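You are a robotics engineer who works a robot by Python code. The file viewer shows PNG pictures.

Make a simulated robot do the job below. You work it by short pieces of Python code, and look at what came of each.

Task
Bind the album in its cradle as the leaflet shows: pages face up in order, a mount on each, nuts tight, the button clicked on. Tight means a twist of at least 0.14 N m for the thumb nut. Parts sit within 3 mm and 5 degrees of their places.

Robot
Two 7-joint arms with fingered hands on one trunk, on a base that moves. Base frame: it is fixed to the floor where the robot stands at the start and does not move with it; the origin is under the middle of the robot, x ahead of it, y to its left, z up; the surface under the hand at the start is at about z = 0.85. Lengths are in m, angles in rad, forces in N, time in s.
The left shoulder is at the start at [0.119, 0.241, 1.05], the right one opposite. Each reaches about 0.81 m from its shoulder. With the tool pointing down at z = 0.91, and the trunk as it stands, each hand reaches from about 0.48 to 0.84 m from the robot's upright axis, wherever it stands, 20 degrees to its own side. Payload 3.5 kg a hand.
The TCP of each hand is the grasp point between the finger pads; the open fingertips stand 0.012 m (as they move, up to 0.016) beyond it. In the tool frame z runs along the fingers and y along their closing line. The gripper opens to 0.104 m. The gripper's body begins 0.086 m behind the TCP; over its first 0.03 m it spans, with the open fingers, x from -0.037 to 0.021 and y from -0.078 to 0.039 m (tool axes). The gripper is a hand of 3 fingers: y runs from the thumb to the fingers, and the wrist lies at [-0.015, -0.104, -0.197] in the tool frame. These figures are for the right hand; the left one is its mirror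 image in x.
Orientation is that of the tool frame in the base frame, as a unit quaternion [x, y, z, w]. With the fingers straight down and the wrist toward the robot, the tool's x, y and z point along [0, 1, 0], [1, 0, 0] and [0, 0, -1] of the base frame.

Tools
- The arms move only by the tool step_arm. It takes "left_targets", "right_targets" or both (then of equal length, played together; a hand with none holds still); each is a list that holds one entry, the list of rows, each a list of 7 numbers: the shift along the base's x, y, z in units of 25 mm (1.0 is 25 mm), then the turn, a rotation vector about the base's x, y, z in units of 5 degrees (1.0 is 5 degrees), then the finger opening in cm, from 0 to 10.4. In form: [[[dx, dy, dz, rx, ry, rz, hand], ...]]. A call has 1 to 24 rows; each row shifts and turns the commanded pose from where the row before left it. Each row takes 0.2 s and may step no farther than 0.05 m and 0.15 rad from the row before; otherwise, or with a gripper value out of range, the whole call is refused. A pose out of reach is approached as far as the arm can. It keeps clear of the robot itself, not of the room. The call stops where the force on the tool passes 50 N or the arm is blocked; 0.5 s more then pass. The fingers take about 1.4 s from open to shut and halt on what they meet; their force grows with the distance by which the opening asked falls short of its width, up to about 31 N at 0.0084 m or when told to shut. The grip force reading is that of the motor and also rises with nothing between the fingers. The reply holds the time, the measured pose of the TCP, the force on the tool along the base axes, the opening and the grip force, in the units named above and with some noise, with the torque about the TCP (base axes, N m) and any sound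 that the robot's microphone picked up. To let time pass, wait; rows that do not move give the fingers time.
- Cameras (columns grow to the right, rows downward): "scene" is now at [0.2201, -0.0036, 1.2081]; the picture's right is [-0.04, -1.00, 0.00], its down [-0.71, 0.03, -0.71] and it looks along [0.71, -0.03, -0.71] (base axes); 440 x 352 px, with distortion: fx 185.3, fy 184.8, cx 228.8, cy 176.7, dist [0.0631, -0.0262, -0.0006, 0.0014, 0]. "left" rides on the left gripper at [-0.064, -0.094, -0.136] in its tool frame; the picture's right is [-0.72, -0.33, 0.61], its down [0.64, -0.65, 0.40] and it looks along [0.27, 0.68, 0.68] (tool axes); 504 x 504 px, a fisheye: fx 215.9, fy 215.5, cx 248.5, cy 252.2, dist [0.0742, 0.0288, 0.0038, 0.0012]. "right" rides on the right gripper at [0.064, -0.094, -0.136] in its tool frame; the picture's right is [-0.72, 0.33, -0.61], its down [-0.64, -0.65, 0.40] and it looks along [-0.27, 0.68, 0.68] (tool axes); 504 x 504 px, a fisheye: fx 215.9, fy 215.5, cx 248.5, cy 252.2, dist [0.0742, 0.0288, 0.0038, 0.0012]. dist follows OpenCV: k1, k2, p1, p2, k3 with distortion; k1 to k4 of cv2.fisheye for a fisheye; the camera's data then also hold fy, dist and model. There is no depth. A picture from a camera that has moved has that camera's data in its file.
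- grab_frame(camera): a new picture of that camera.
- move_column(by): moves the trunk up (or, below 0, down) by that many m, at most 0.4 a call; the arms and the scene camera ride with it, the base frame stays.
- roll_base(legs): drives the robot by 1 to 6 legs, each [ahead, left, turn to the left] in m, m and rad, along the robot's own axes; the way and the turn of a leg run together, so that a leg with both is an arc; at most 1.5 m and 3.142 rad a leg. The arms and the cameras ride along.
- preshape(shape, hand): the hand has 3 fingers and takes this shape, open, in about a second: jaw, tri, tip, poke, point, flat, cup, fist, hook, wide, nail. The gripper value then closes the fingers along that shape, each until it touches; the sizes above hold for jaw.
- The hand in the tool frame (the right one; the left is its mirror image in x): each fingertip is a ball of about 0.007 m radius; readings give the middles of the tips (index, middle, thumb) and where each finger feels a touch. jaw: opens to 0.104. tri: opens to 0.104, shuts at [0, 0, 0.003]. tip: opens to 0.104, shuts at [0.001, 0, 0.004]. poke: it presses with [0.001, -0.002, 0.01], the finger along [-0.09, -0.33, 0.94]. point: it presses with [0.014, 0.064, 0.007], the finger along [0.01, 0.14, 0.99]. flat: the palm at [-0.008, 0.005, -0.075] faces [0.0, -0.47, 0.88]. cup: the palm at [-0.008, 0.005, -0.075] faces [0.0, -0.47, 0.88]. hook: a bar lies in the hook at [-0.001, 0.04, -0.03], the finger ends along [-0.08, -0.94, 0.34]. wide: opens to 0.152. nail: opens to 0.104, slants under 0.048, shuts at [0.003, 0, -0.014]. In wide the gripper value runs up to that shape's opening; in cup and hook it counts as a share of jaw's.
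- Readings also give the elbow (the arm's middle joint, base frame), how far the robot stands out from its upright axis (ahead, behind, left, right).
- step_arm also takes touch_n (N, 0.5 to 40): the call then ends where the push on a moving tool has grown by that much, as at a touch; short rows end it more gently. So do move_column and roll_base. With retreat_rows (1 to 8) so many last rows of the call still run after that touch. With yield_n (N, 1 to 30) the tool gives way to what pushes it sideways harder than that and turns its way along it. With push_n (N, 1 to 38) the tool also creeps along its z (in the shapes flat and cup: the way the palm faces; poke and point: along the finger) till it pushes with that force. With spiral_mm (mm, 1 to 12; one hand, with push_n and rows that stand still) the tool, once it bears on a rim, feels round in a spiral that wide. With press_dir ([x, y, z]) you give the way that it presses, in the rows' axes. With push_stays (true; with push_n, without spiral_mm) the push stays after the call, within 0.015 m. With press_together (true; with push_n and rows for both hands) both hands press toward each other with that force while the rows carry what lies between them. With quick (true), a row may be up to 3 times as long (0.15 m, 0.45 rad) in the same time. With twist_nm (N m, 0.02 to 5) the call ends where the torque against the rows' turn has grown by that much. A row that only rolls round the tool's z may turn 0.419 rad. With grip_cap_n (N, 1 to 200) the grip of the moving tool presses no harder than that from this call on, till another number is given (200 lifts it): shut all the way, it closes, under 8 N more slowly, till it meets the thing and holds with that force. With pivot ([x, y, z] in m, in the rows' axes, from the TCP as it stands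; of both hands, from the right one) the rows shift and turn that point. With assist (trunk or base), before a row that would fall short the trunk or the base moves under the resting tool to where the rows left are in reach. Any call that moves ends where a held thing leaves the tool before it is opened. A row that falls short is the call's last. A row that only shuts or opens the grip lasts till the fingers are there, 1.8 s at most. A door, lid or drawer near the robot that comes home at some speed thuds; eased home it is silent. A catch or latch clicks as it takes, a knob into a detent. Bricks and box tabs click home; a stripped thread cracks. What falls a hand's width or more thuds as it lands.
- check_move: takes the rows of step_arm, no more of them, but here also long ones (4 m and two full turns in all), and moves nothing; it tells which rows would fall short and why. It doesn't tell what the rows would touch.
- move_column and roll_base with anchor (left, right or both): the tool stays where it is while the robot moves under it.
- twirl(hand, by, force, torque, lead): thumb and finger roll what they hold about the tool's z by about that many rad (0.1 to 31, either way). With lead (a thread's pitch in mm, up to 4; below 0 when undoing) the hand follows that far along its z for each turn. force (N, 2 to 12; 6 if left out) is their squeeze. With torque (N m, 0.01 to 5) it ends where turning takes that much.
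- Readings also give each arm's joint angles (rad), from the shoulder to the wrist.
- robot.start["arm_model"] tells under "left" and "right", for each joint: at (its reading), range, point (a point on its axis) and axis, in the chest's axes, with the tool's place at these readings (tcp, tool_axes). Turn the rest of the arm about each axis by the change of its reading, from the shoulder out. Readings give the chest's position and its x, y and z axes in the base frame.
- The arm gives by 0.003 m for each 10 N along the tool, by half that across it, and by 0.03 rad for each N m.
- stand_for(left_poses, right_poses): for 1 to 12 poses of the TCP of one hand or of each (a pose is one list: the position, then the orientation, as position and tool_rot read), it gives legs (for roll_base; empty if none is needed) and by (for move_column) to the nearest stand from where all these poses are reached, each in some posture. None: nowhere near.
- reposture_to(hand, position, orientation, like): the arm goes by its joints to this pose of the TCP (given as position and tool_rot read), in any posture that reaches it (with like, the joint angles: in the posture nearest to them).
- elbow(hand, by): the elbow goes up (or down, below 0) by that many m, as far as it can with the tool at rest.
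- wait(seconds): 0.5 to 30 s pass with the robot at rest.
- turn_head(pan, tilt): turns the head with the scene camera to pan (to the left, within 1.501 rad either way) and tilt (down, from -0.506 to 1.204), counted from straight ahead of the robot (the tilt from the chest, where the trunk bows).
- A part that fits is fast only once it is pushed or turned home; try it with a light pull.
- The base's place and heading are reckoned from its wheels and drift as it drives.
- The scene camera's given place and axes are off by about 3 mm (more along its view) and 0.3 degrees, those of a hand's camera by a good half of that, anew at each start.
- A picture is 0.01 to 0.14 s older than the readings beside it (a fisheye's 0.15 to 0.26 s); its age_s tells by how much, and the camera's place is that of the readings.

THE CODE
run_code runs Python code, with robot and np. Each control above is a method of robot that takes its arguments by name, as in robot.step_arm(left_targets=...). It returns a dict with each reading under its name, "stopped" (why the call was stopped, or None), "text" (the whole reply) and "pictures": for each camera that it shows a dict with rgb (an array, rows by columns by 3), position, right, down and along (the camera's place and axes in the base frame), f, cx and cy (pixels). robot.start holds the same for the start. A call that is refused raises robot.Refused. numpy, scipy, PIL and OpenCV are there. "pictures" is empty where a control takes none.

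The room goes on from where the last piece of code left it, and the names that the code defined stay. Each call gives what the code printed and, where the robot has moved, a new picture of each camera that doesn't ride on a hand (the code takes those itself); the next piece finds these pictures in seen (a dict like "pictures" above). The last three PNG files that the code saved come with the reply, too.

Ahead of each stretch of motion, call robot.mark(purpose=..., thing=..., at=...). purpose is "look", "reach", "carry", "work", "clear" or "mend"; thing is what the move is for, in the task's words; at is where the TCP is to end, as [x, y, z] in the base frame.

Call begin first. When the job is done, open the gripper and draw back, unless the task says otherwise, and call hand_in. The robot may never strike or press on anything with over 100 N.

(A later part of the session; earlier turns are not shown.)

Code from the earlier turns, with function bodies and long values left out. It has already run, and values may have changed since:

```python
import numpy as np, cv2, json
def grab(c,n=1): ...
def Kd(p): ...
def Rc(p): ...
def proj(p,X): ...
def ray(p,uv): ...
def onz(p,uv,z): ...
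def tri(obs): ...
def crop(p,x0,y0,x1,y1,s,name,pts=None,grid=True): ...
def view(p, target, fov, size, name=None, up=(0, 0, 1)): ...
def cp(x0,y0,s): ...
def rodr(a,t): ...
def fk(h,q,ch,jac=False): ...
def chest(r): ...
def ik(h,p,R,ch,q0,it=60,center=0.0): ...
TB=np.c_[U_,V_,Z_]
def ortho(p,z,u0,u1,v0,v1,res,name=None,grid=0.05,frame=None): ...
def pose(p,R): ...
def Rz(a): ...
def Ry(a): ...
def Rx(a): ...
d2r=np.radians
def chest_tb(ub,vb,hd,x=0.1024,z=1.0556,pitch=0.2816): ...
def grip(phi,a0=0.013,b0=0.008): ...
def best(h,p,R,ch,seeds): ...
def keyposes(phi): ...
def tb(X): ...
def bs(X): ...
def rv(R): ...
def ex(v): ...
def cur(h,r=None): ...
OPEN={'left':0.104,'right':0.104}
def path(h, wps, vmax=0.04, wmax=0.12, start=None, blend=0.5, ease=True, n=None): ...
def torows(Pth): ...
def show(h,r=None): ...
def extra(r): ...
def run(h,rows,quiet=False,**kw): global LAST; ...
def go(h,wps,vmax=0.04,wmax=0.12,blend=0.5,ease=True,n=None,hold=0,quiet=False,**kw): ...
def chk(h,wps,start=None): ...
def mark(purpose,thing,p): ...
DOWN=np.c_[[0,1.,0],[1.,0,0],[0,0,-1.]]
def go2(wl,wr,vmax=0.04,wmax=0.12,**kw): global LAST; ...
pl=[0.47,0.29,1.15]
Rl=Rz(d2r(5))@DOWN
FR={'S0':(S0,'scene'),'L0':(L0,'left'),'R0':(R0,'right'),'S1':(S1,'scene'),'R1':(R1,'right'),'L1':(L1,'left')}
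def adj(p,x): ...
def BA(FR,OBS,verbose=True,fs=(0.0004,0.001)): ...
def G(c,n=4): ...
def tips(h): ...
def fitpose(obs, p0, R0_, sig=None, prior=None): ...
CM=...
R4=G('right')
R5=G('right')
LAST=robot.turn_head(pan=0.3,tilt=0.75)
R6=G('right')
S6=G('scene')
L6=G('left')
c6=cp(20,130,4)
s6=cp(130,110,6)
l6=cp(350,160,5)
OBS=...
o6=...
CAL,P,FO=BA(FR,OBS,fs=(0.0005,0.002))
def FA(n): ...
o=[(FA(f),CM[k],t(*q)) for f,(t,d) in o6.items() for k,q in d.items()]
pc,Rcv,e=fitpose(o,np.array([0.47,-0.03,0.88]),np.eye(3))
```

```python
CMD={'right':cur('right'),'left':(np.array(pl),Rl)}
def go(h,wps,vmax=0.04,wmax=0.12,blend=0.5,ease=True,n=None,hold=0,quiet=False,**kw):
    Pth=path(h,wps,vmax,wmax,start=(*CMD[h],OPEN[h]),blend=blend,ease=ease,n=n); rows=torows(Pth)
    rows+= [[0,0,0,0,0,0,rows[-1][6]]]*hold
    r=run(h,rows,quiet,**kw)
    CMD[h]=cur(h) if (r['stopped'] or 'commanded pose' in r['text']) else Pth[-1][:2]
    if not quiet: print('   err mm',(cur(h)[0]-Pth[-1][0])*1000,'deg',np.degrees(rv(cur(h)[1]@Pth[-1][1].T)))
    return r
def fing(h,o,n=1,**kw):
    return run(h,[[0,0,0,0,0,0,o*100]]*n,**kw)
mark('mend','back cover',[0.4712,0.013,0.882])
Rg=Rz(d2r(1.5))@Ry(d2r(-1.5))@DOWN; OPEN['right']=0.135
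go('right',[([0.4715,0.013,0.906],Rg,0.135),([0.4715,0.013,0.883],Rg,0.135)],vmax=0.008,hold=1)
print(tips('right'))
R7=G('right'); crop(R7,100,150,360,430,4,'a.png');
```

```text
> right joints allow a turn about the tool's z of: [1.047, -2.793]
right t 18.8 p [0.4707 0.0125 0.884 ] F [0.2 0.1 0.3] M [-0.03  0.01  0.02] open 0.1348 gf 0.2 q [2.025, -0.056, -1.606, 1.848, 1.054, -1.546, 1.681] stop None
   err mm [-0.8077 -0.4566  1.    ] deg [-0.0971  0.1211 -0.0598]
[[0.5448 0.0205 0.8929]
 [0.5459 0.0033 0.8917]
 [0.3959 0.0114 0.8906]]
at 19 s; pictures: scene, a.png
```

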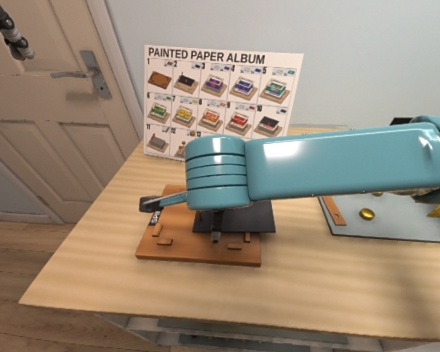

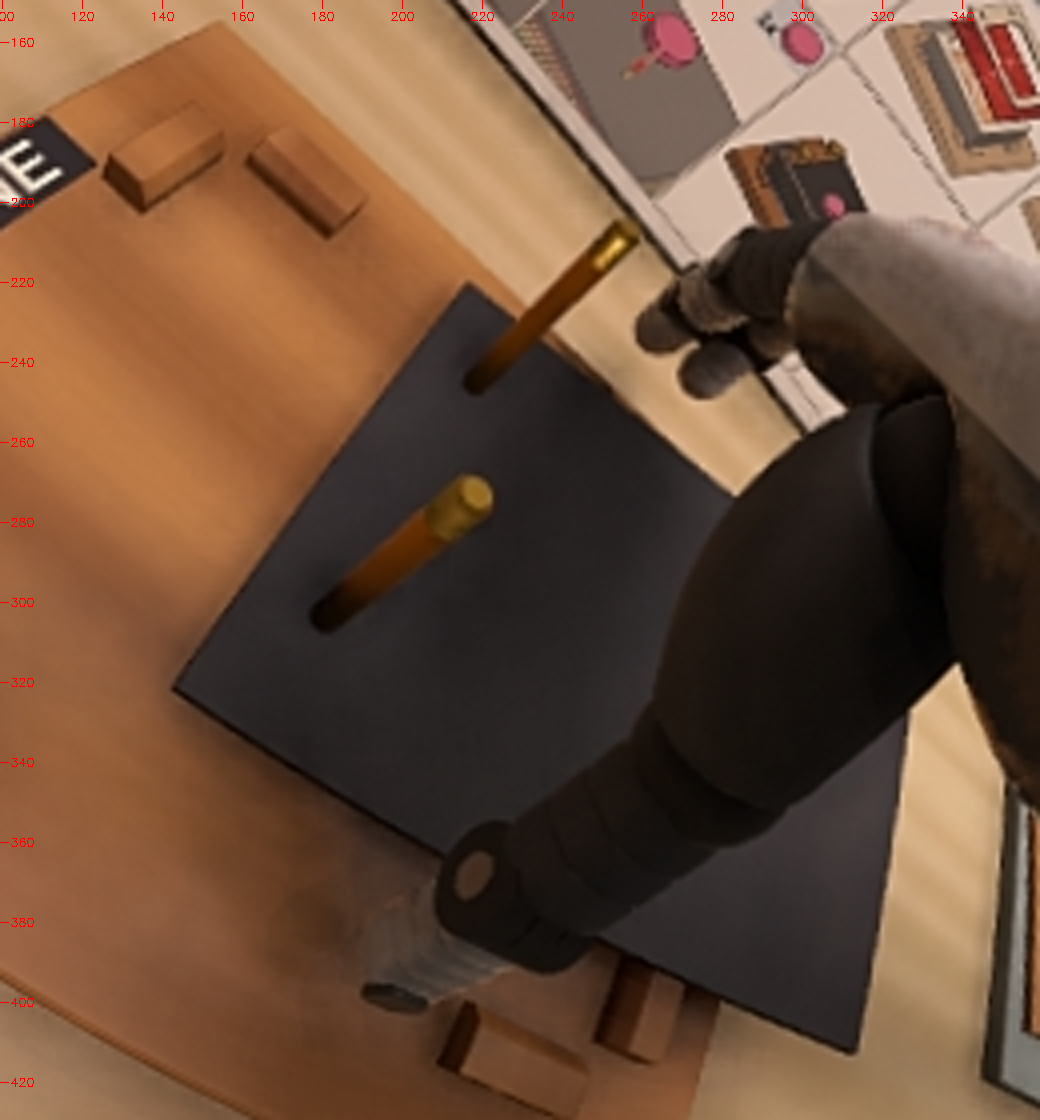

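```python
go('right',[(CMD['right'][0]+[0.0005,0.0005,-0.0032],None,0.122)],n=1,ease=False,quiet=True,grip_cap_n=14)
fing('right',0.10,3,grip_cap_n=14); print(tips('right'))
R7=G('right'); crop(R7,100,150,360,430,4,'a.png');
```

```text
> left_mean force: [0.02, 0.2, -0.02]
  > right_mean force: [-0.07, 0.11, 1.99]
  > right_touch: [[0.0058, 0.0545, 0.003], [-0.0114, 0.0558, 0.0035], [-0.0002, -0.0589, 0.0006]]
  > right joints allow a turn about the tool's z of: [1.047, -2.793]
right t 20.8 p [0.4731 0.0136 0.8816] F [-0.5 -0.1  3.5] M [ 0.02 -0.01 -0.03] open 0.1067 gf 13.7 q [2.019, -0.058, -1.611, 1.845, 1.045, -1.543, 1.681] stop None
[[0.5327 0.0207 0.8814]
 [0.5327 0.0038 0.8799]
 [0.4086 0.0117 0.8798]]
at 21 s; pictures: scene, a.png
```

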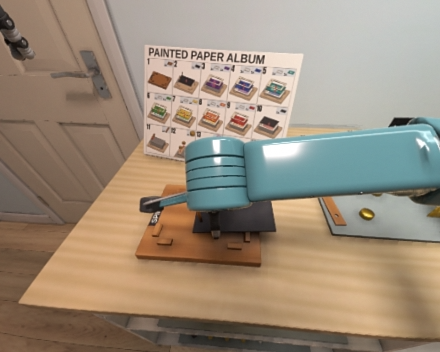

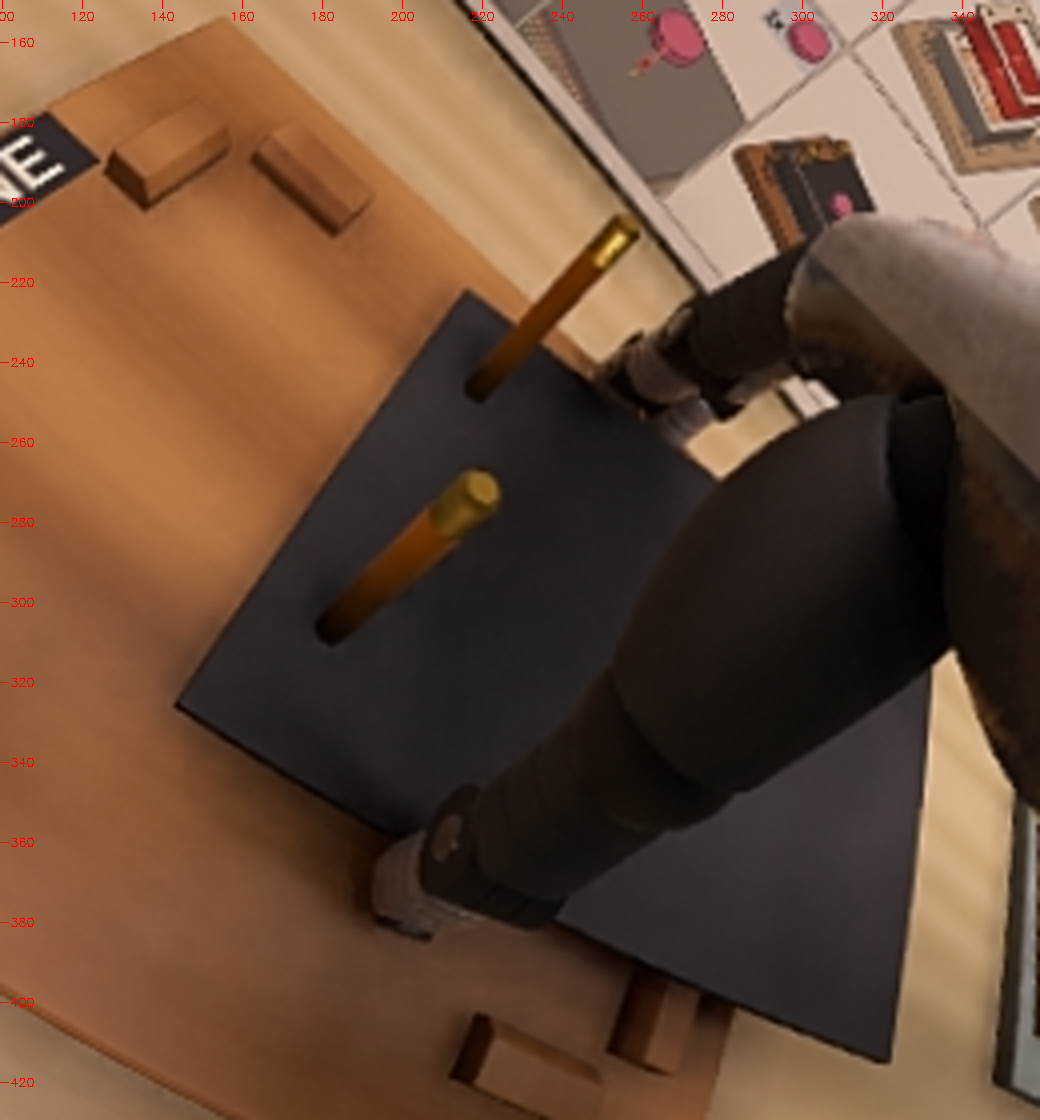

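```python
mark('mend','back cover',[0.4555,0.073,0.882])
go('right',[(CMD['right'][0]+[-0.0175,0.024,0.0012],Ry(d2r(-1.0))@DOWN,0.10)],vmax=0.008)
R8=G('right'); crop(R8,40,130,360,450,4,'a.png'); ortho(R8,0.879,0.35,0.565,-0.13,0.18,0.00025,'b.png',0.02);
```

```text
> right_touch: [[0.0053, 0.0549, 0.0049], [-0.0109, 0.0546, 0.0039], [0.0005, -0.0599, 0.0026]]
  > right joints allow a turn about the tool's z of: [0.698, -2.793]
right t 22.5 p [0.4547 0.038  0.8815] F [-0.5 -0.6  3.1] M [-0.01  0.    0.02] open 0.1067 gf 13.5 q [2.018, -0.145, -1.595, 1.82, 1.059, -1.597, 1.745] stop None
   err mm [0.1542 0.542  0.5   ] deg [ 0.0105 -0.306   0.2961]
at 22 s; pictures: scene, a.png, b.png
```

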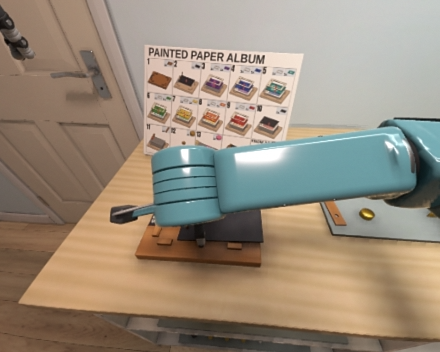

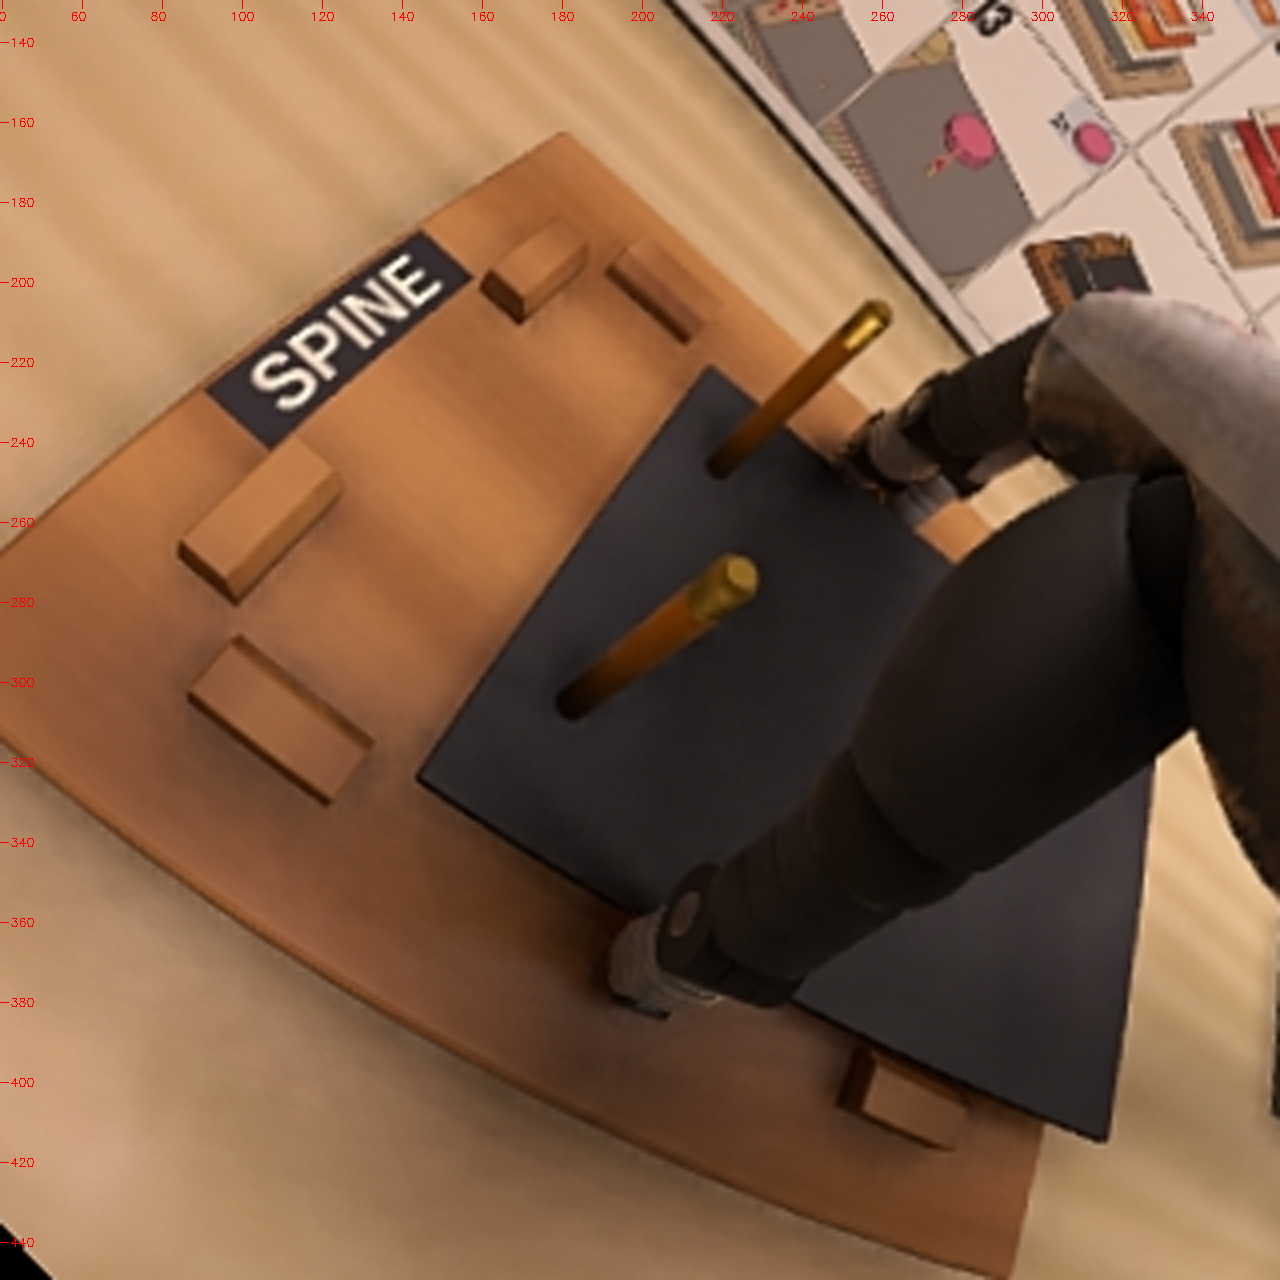

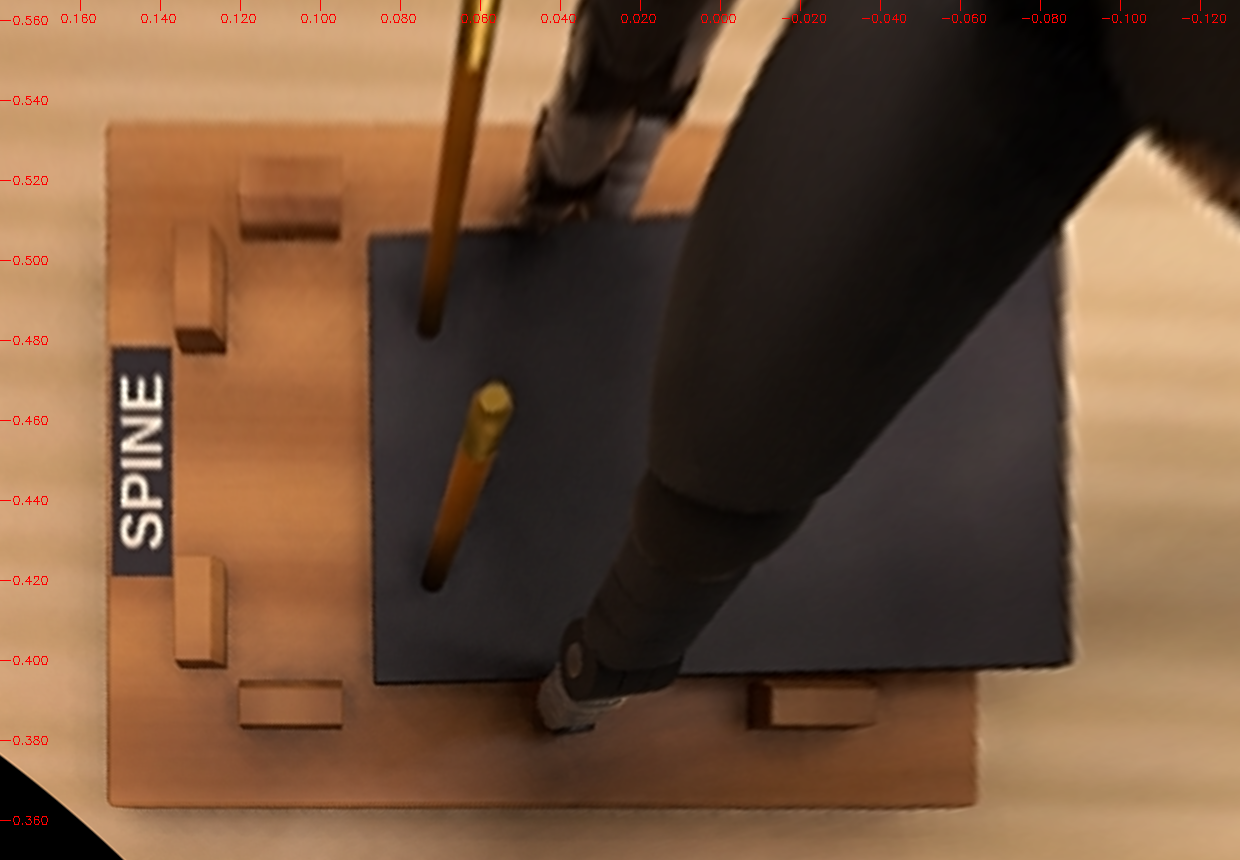

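```python
p=CMD['right'][0]; Rg=Rz(d2r(-0.8))@CMD['right'][1]
go('right',[(p+[0.0022,0.004,0.0006],Rg,0.10),(p+[0.0022,0.035,0.0006],Rg,0.10)],vmax=0.006,touch_n=5)
R8=G('right'); crop(R8,40,130,360,450,4,'a.png'); ortho(R8,0.876,0.35,0.565,-0.13,0.18,0.00025,'b.png',0.02);
```

```text
> right_touch: [[0.0055, 0.049, 0.0107], [-0.011, 0.0554, 0.0105], [-0.0011, -0.0544, 0.0097]]
  > right joints allow a turn about the tool's z of: [0.698, -2.793]
  > stopped in row 1 (right hand): the force on the tool changed by as much as was asked; the commanded pose now lies on the row's line, as far along as the tool got
right t 23.2 p [0.4538 0.0393 0.8884] F [-1.3  0.  13.2] M [-0.03  0.19 -0.01] open 0.095 gf 12.6 q [2.025, -0.145, -1.58, 1.815, 1.072, -1.6, 1.737] stop stopped in row 1 (right hand): the force on the tool changed by as much as was asked; the commanded pose now lies on the row's line, as far along as the tool got
   err mm [ -2.8905 -33.2347   6.8   ] deg [ 0.2084 -0.0041  1.0978]
at 23 s; pictures: scene, a.png, b.png
```

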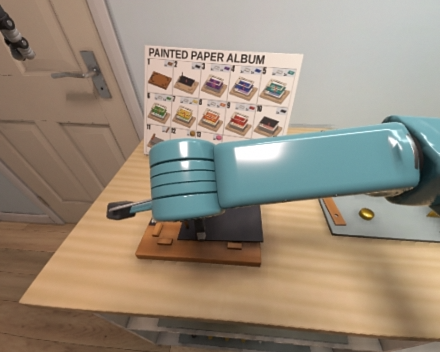

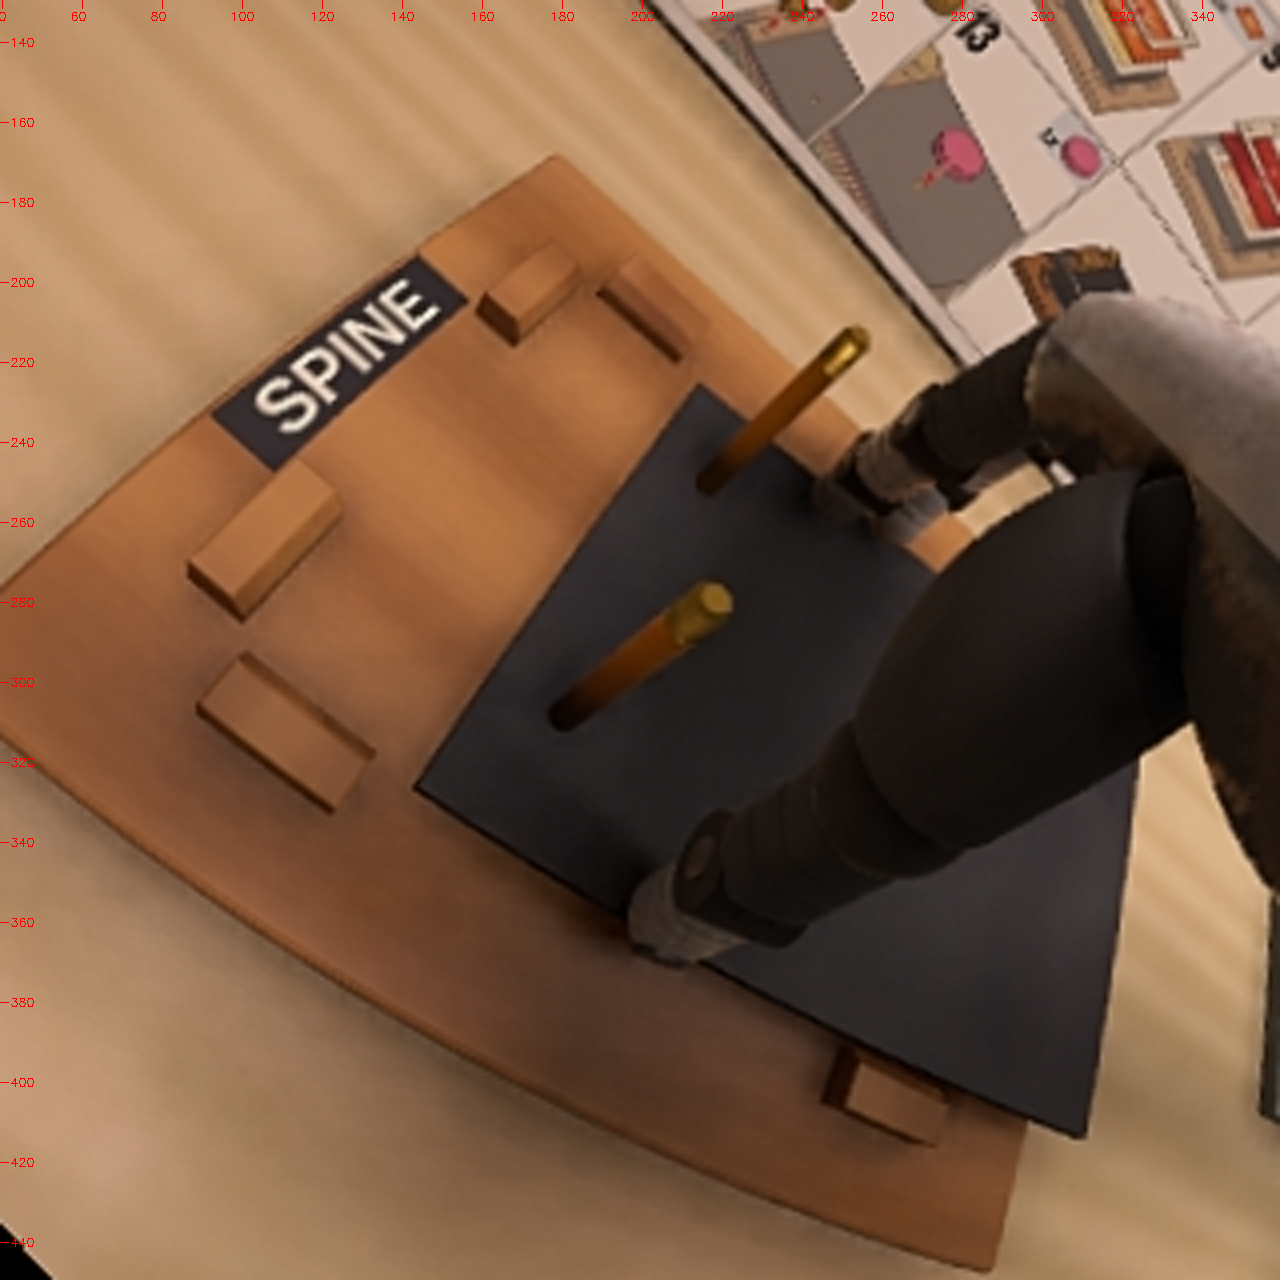

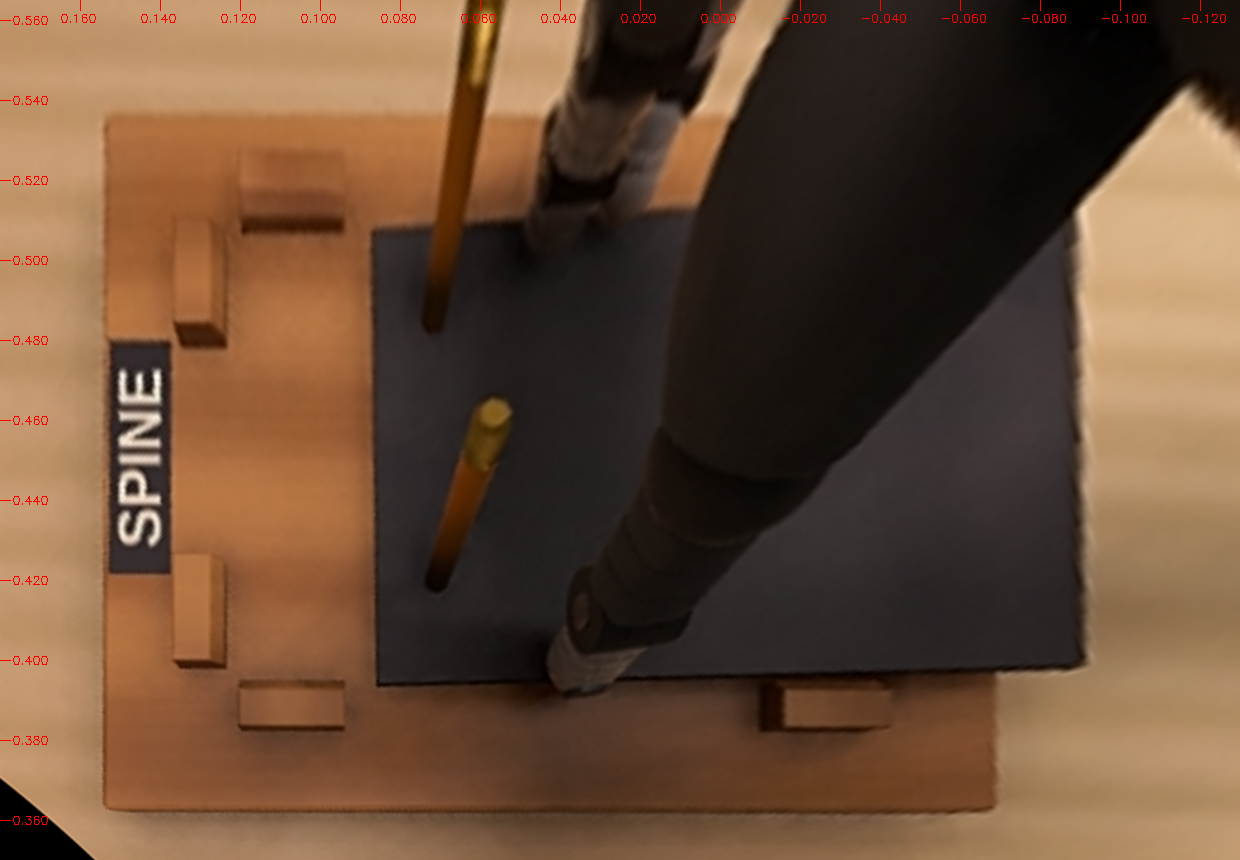

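```python
mark('mend','back cover',[0.4565,0.074,0.887])
def drow(d,w=(0,0,0),o=0.1): return [*map(float,TB@np.array(d)/0.025),*map(float,TB@np.array(w,float)/d2r(5)),o*100]
run('right',[drow((0,0,0.003)),drow((0.0012,0.002,0),(0,0,d2r(-0.4))),drow((0.0012,0.002,0),(0,0,d2r(-0.4))),drow((0.0006,0.002,0))],push_n=5)
R8=G('right'); ortho(R8,0.876,0.35,0.565,-0.13,0.18,0.00025,'b.png',0.02);
```

```text
> right_touch: [-, -, [-0.0023, -0.0568, 0.0089]]
  > right joints allow a turn about the tool's z of: [0.698, -2.618]
right t 24.5 p [0.4577 0.0427 0.888 ] F [ 1.6 -0.7  3.2] M [0.01 0.12 0.06] open 0.0979 gf 1.0 q [2.023, -0.166, -1.578, 1.777, 1.077, -1.604, 1.73] stop None
at 24 s; pictures: scene, b.png
```

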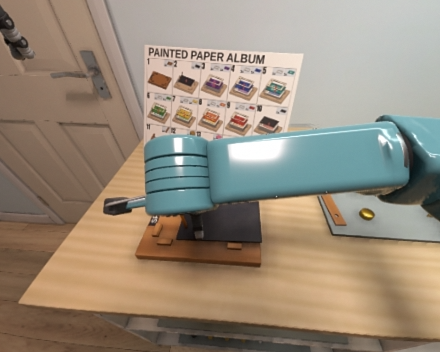

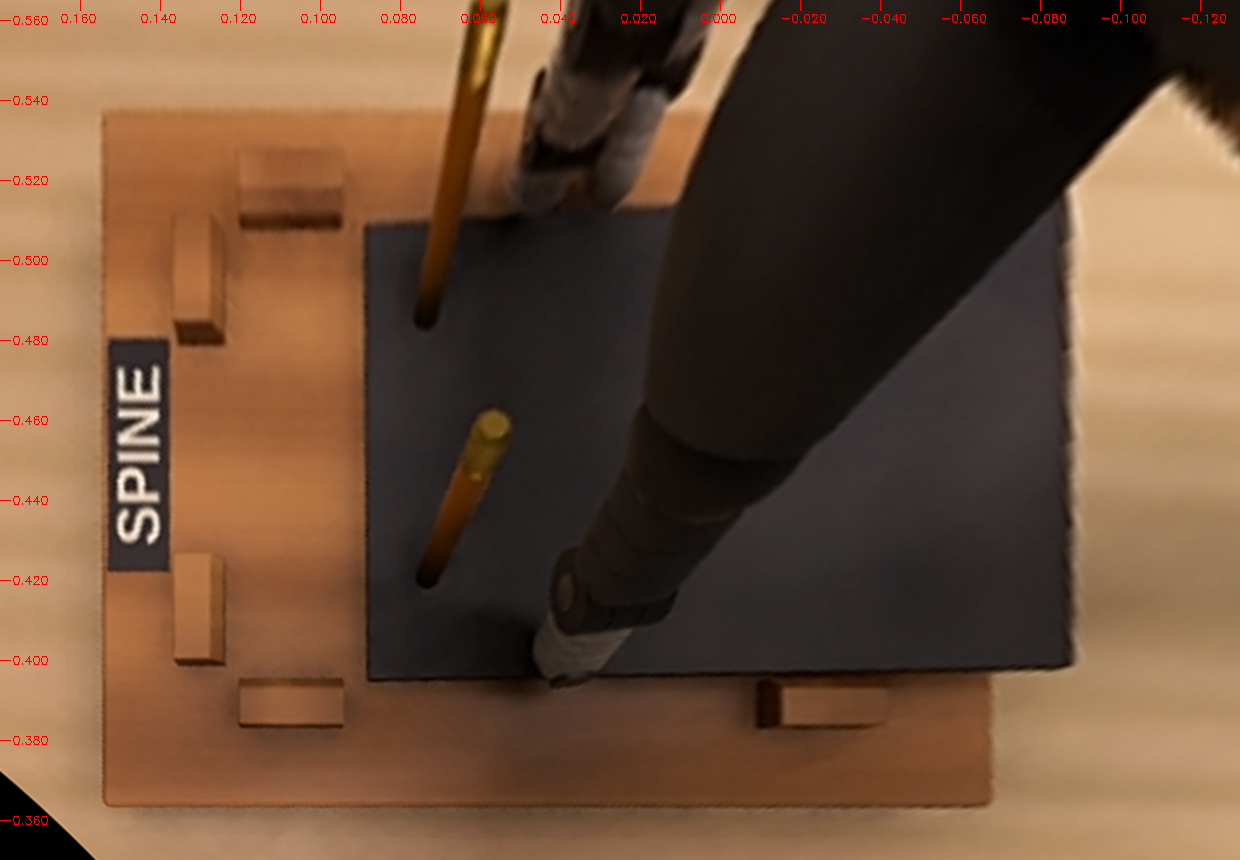

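```python
CMD['right']=cur('right'); OPEN['right']=0.098
go('right',[([0.455,0.038,0.8945],DOWN,0.085),([0.453,0.034,0.8935],DOWN,0.072)],vmax=0.004,ease=False,hold=1,quiet=True,grip_cap_n=200)
run('right',[drow((0,0,-0.0015),o=0.072)]+[drow((0,0,0),o=0.072)]*3,push_n=6)
run('right',[drow((0.0014,0.0015,0),(0,0,d2r(-0.2)),o=0.072)]*2,push_n=6)
R8=G('right'); ortho(R8,0.876,0.35,0.565,-0.13,0.18,0.00025,'b.png',0.02);
```

```text
> left_mean force: [0.01, -0.33, -0.17]
  > right_mean force: [-1.78, -0.8, 6.73]
  > right_touch: [-, [-0.0149, 0.0425, 0.0113], -]
  > right joints allow a turn about the tool's z of: [0.698, -2.793]
right t 27.4 p [0.4528 0.0371 0.8912] F [-3.1  0.5  7.5] M [-0.14 -0.31  0.  ] open 0.0726 gf 0.1 q [2.025, -0.145, -1.569, 1.813, 1.082, -1.62, 1.738] stop None
  > right_touch: [-, [-0.0154, 0.0453, 0.0119], -]
  > right joints allow a turn about the tool's z of: [0.698, -2.618]
right t 28.4 p [0.4557 0.0395 0.8914] F [-1.3 -0.7  6.7] M [-0.13 -0.27 -0.07] open 0.0733 gf 0.1 q [2.025, -0.154, -1.569, 1.792, 1.079, -1.616, 1.73] stop None
at 28 s; pictures: scene, b.png
```

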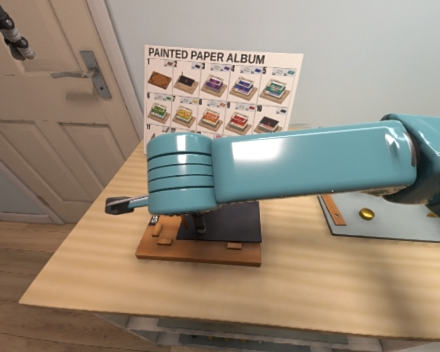

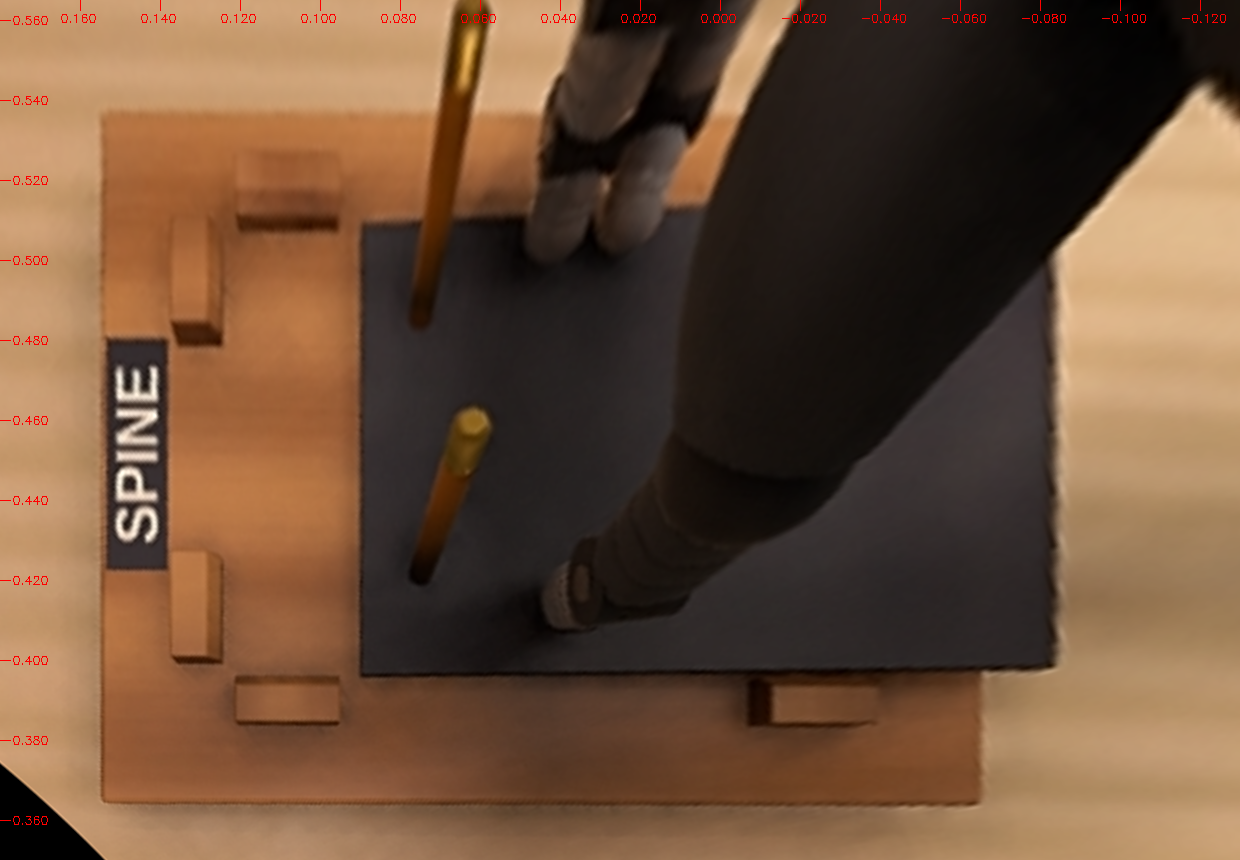

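```python
CMD['right']=cur('right'); OPEN['right']=0.073
Rg=Rz(d2r(1.8))@DOWN
mark('mend','back cover',[0.4535,0.0772,0.899])
go('right',[([0.454,0.041,0.901],Rg,0.092),([0.4535,0.0772,0.899],Rg,0.092)],vmax=0.009,hold=1); print(tips('right'))
R8=G('right'); crop(R8,100,150,360,430,4,'a.png');
```

```text
> right joints allow a turn about the tool's z of: [0.349, -2.443]
right t 30.1 p [0.4521 0.0777 0.8965] F [-0.3 -0.2 -0.6] M [0.04 0.02 0.  ] open 0.0922 gf 0.1 q [2.023, -0.26, -1.541, 1.667, 1.1, -1.6, 1.665] stop None
   err mm [-1.4338  0.4596 -2.5   ] deg [0.0638 0.645  0.2143]
[[0.5047 0.0858 0.8922]
 [0.5054 0.069  0.8926]
 [0.3977 0.0756 0.8939]]
at 30 s; pictures: scene, a.png
```

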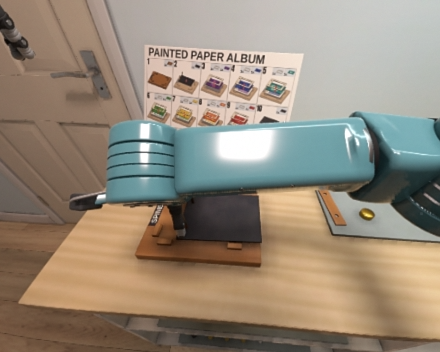

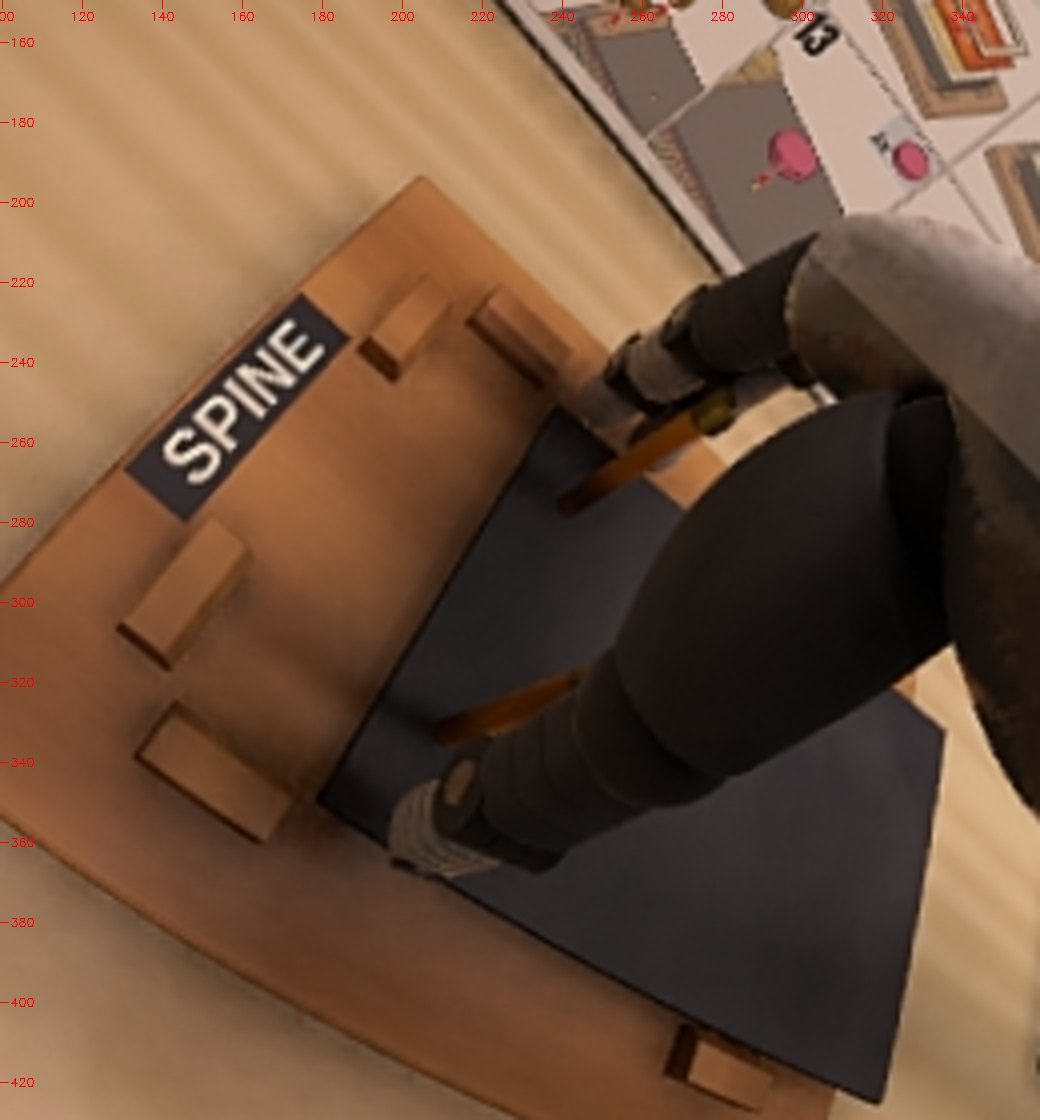

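```python
CMD['right']=cur('right')
fing('right',0.058,3,grip_cap_n=8); print(tips('right'))
R8=G('right'); crop(R8,100,150,360,430,4,'a.png'); ortho(R8,0.876,0.35,0.565,-0.13,0.18,0.00025,'b.png',0.02);
```

```text
> left_mean force: [0.08, 0.06, 0.08]
  > right_mean force: [-0.17, -0.05, -0.11]
  > right_touch: [[0.0012, 0.0408, -0.0394], [-0.0058, 0.041, -0.0032], [0.0026, -0.0248, 0.0023]]
  > right joints allow a turn about the tool's z of: [0.349, -2.443]
right t 32.0 p [0.452  0.0776 0.8965] F [-0.8 -1.6  0. ] M [-0.07  0.02 -0.01] open 0.0493 gf 1.0 q [2.025, -0.26, -1.541, 1.667, 1.1, -1.602, 1.665] stop None
[[0.4826 0.0848 0.8921]
 [0.4849 0.0667 0.8929]
 [0.4196 0.0772 0.894 ]]
at 32 s; pictures: scene, a.png, b.png
```

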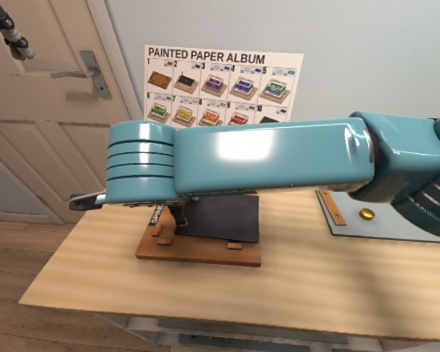

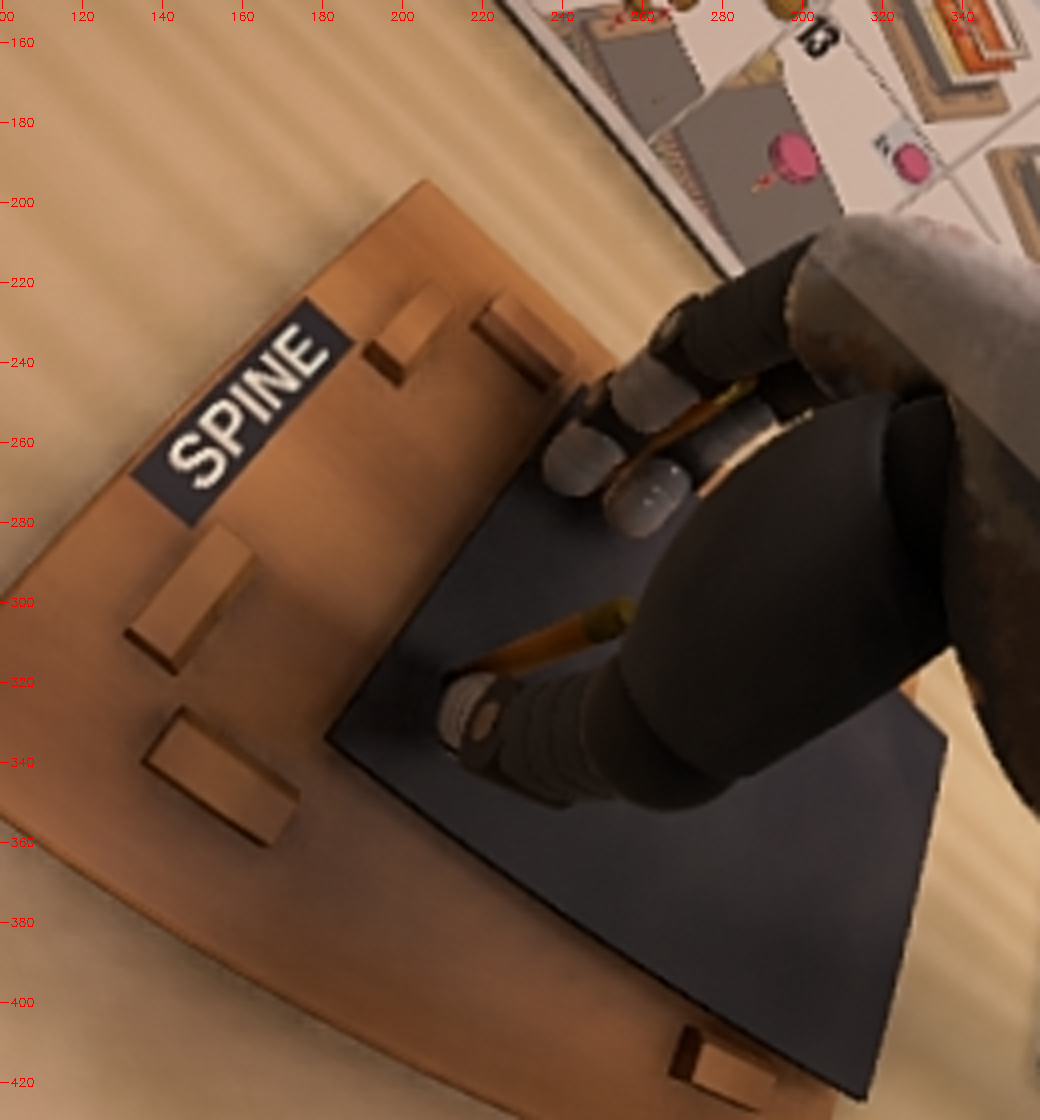

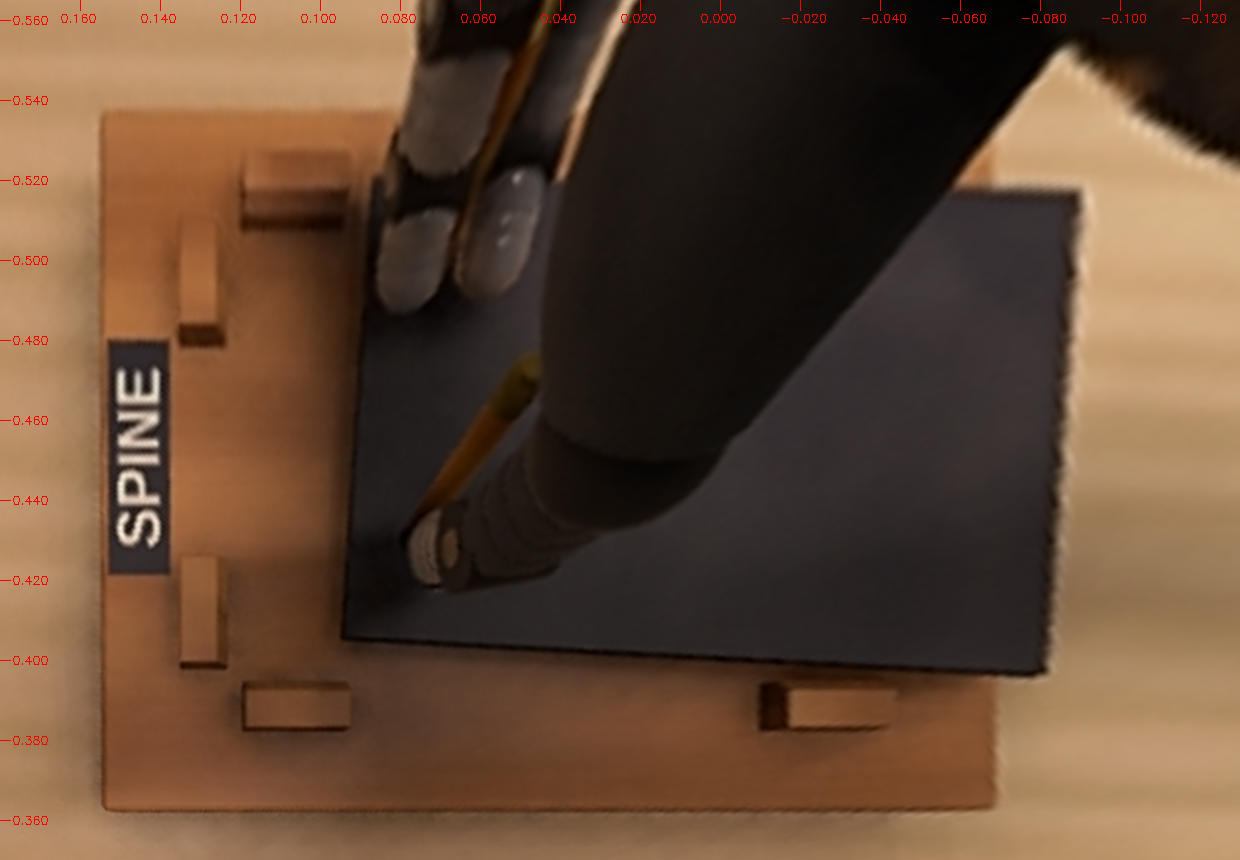

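```python
mark('mend','back cover',[0.4435,0.109,0.8965])
p=CMD['right'][0]; Rg=Rz(d2r(3.3))@CMD['right'][1]
go('right',[(p+[-0.0085,0.001,0],Rg,0.058)],vmax=0.004,wmax=0.03)
R8=G('right'); ortho(R8,0.876,0.35,0.565,-0.13,0.18,0.00025,'b.png',0.02);
```

```text
> right_touch: [[0.0006, 0.0411, -0.039], [-0.0061, 0.0428, -0.0064], [0.0018, -0.0256, 0.0031]]
  > right joints allow a turn about the tool's z of: [0.349, -2.269]
right t 33.2 p [0.4449 0.0784 0.8968] F [-0.4 -0.5  0. ] M [-0.06  0.   -0.03] open 0.0484 gf 0.1 q [2.021, -0.248, -1.538, 1.709, 1.094, -1.587, 1.644] stop None
   err mm [ 1.3808 -0.2674  0.3   ] deg [ 0.0176 -0.0008 -0.1827]
at 33 s; pictures: scene, b.png
```

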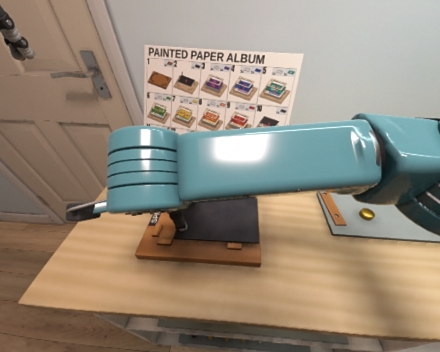

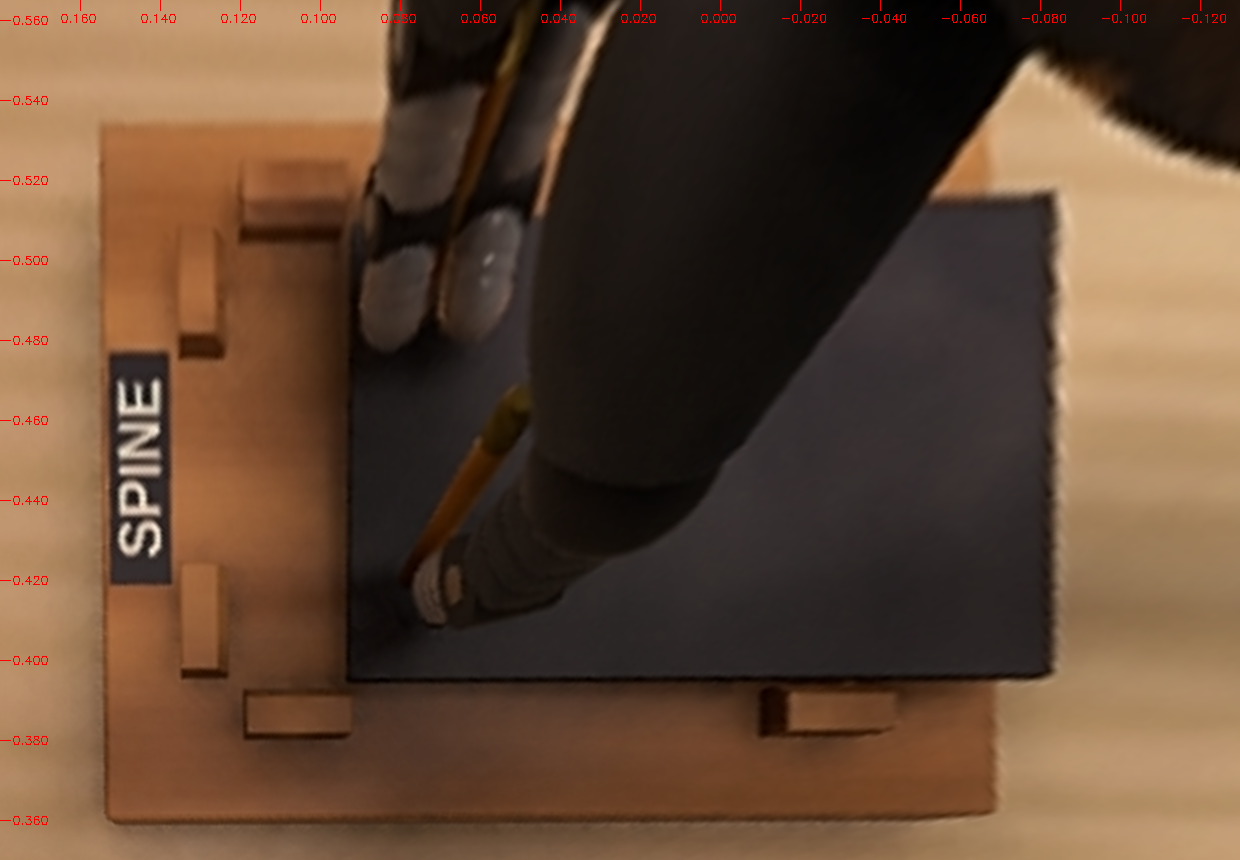

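```python
p=CMD['right'][0]
go('right',[(p+[0,0.020,0],None,0.058)],vmax=0.006)
R8=G('right'); ortho(R8,0.876,0.35,0.565,-0.13,0.18,0.00025,'b.png',0.02);
```

```text
> right_touch: [[0.0013, 0.0419, -0.0395], [-0.0062, 0.0424, -0.0067], [0.0018, -0.026, 0.0032]]
  > right joints allow a turn about the tool's z of: [0.175, -2.269]
right t 34.6 p [0.4442 0.0974 0.8954] F [-0.7  0.7  0.2] M [-0.05  0.02  0.01] open 0.0484 gf 0.3 q [2.019, -0.314, -1.534, 1.63, 1.091, -1.585, 1.632] stop None
   err mm [ 0.6813 -1.2129 -1.1   ] deg [-0.0687 -0.0761 -0.1822]
at 35 s; pictures: scene, b.png
```

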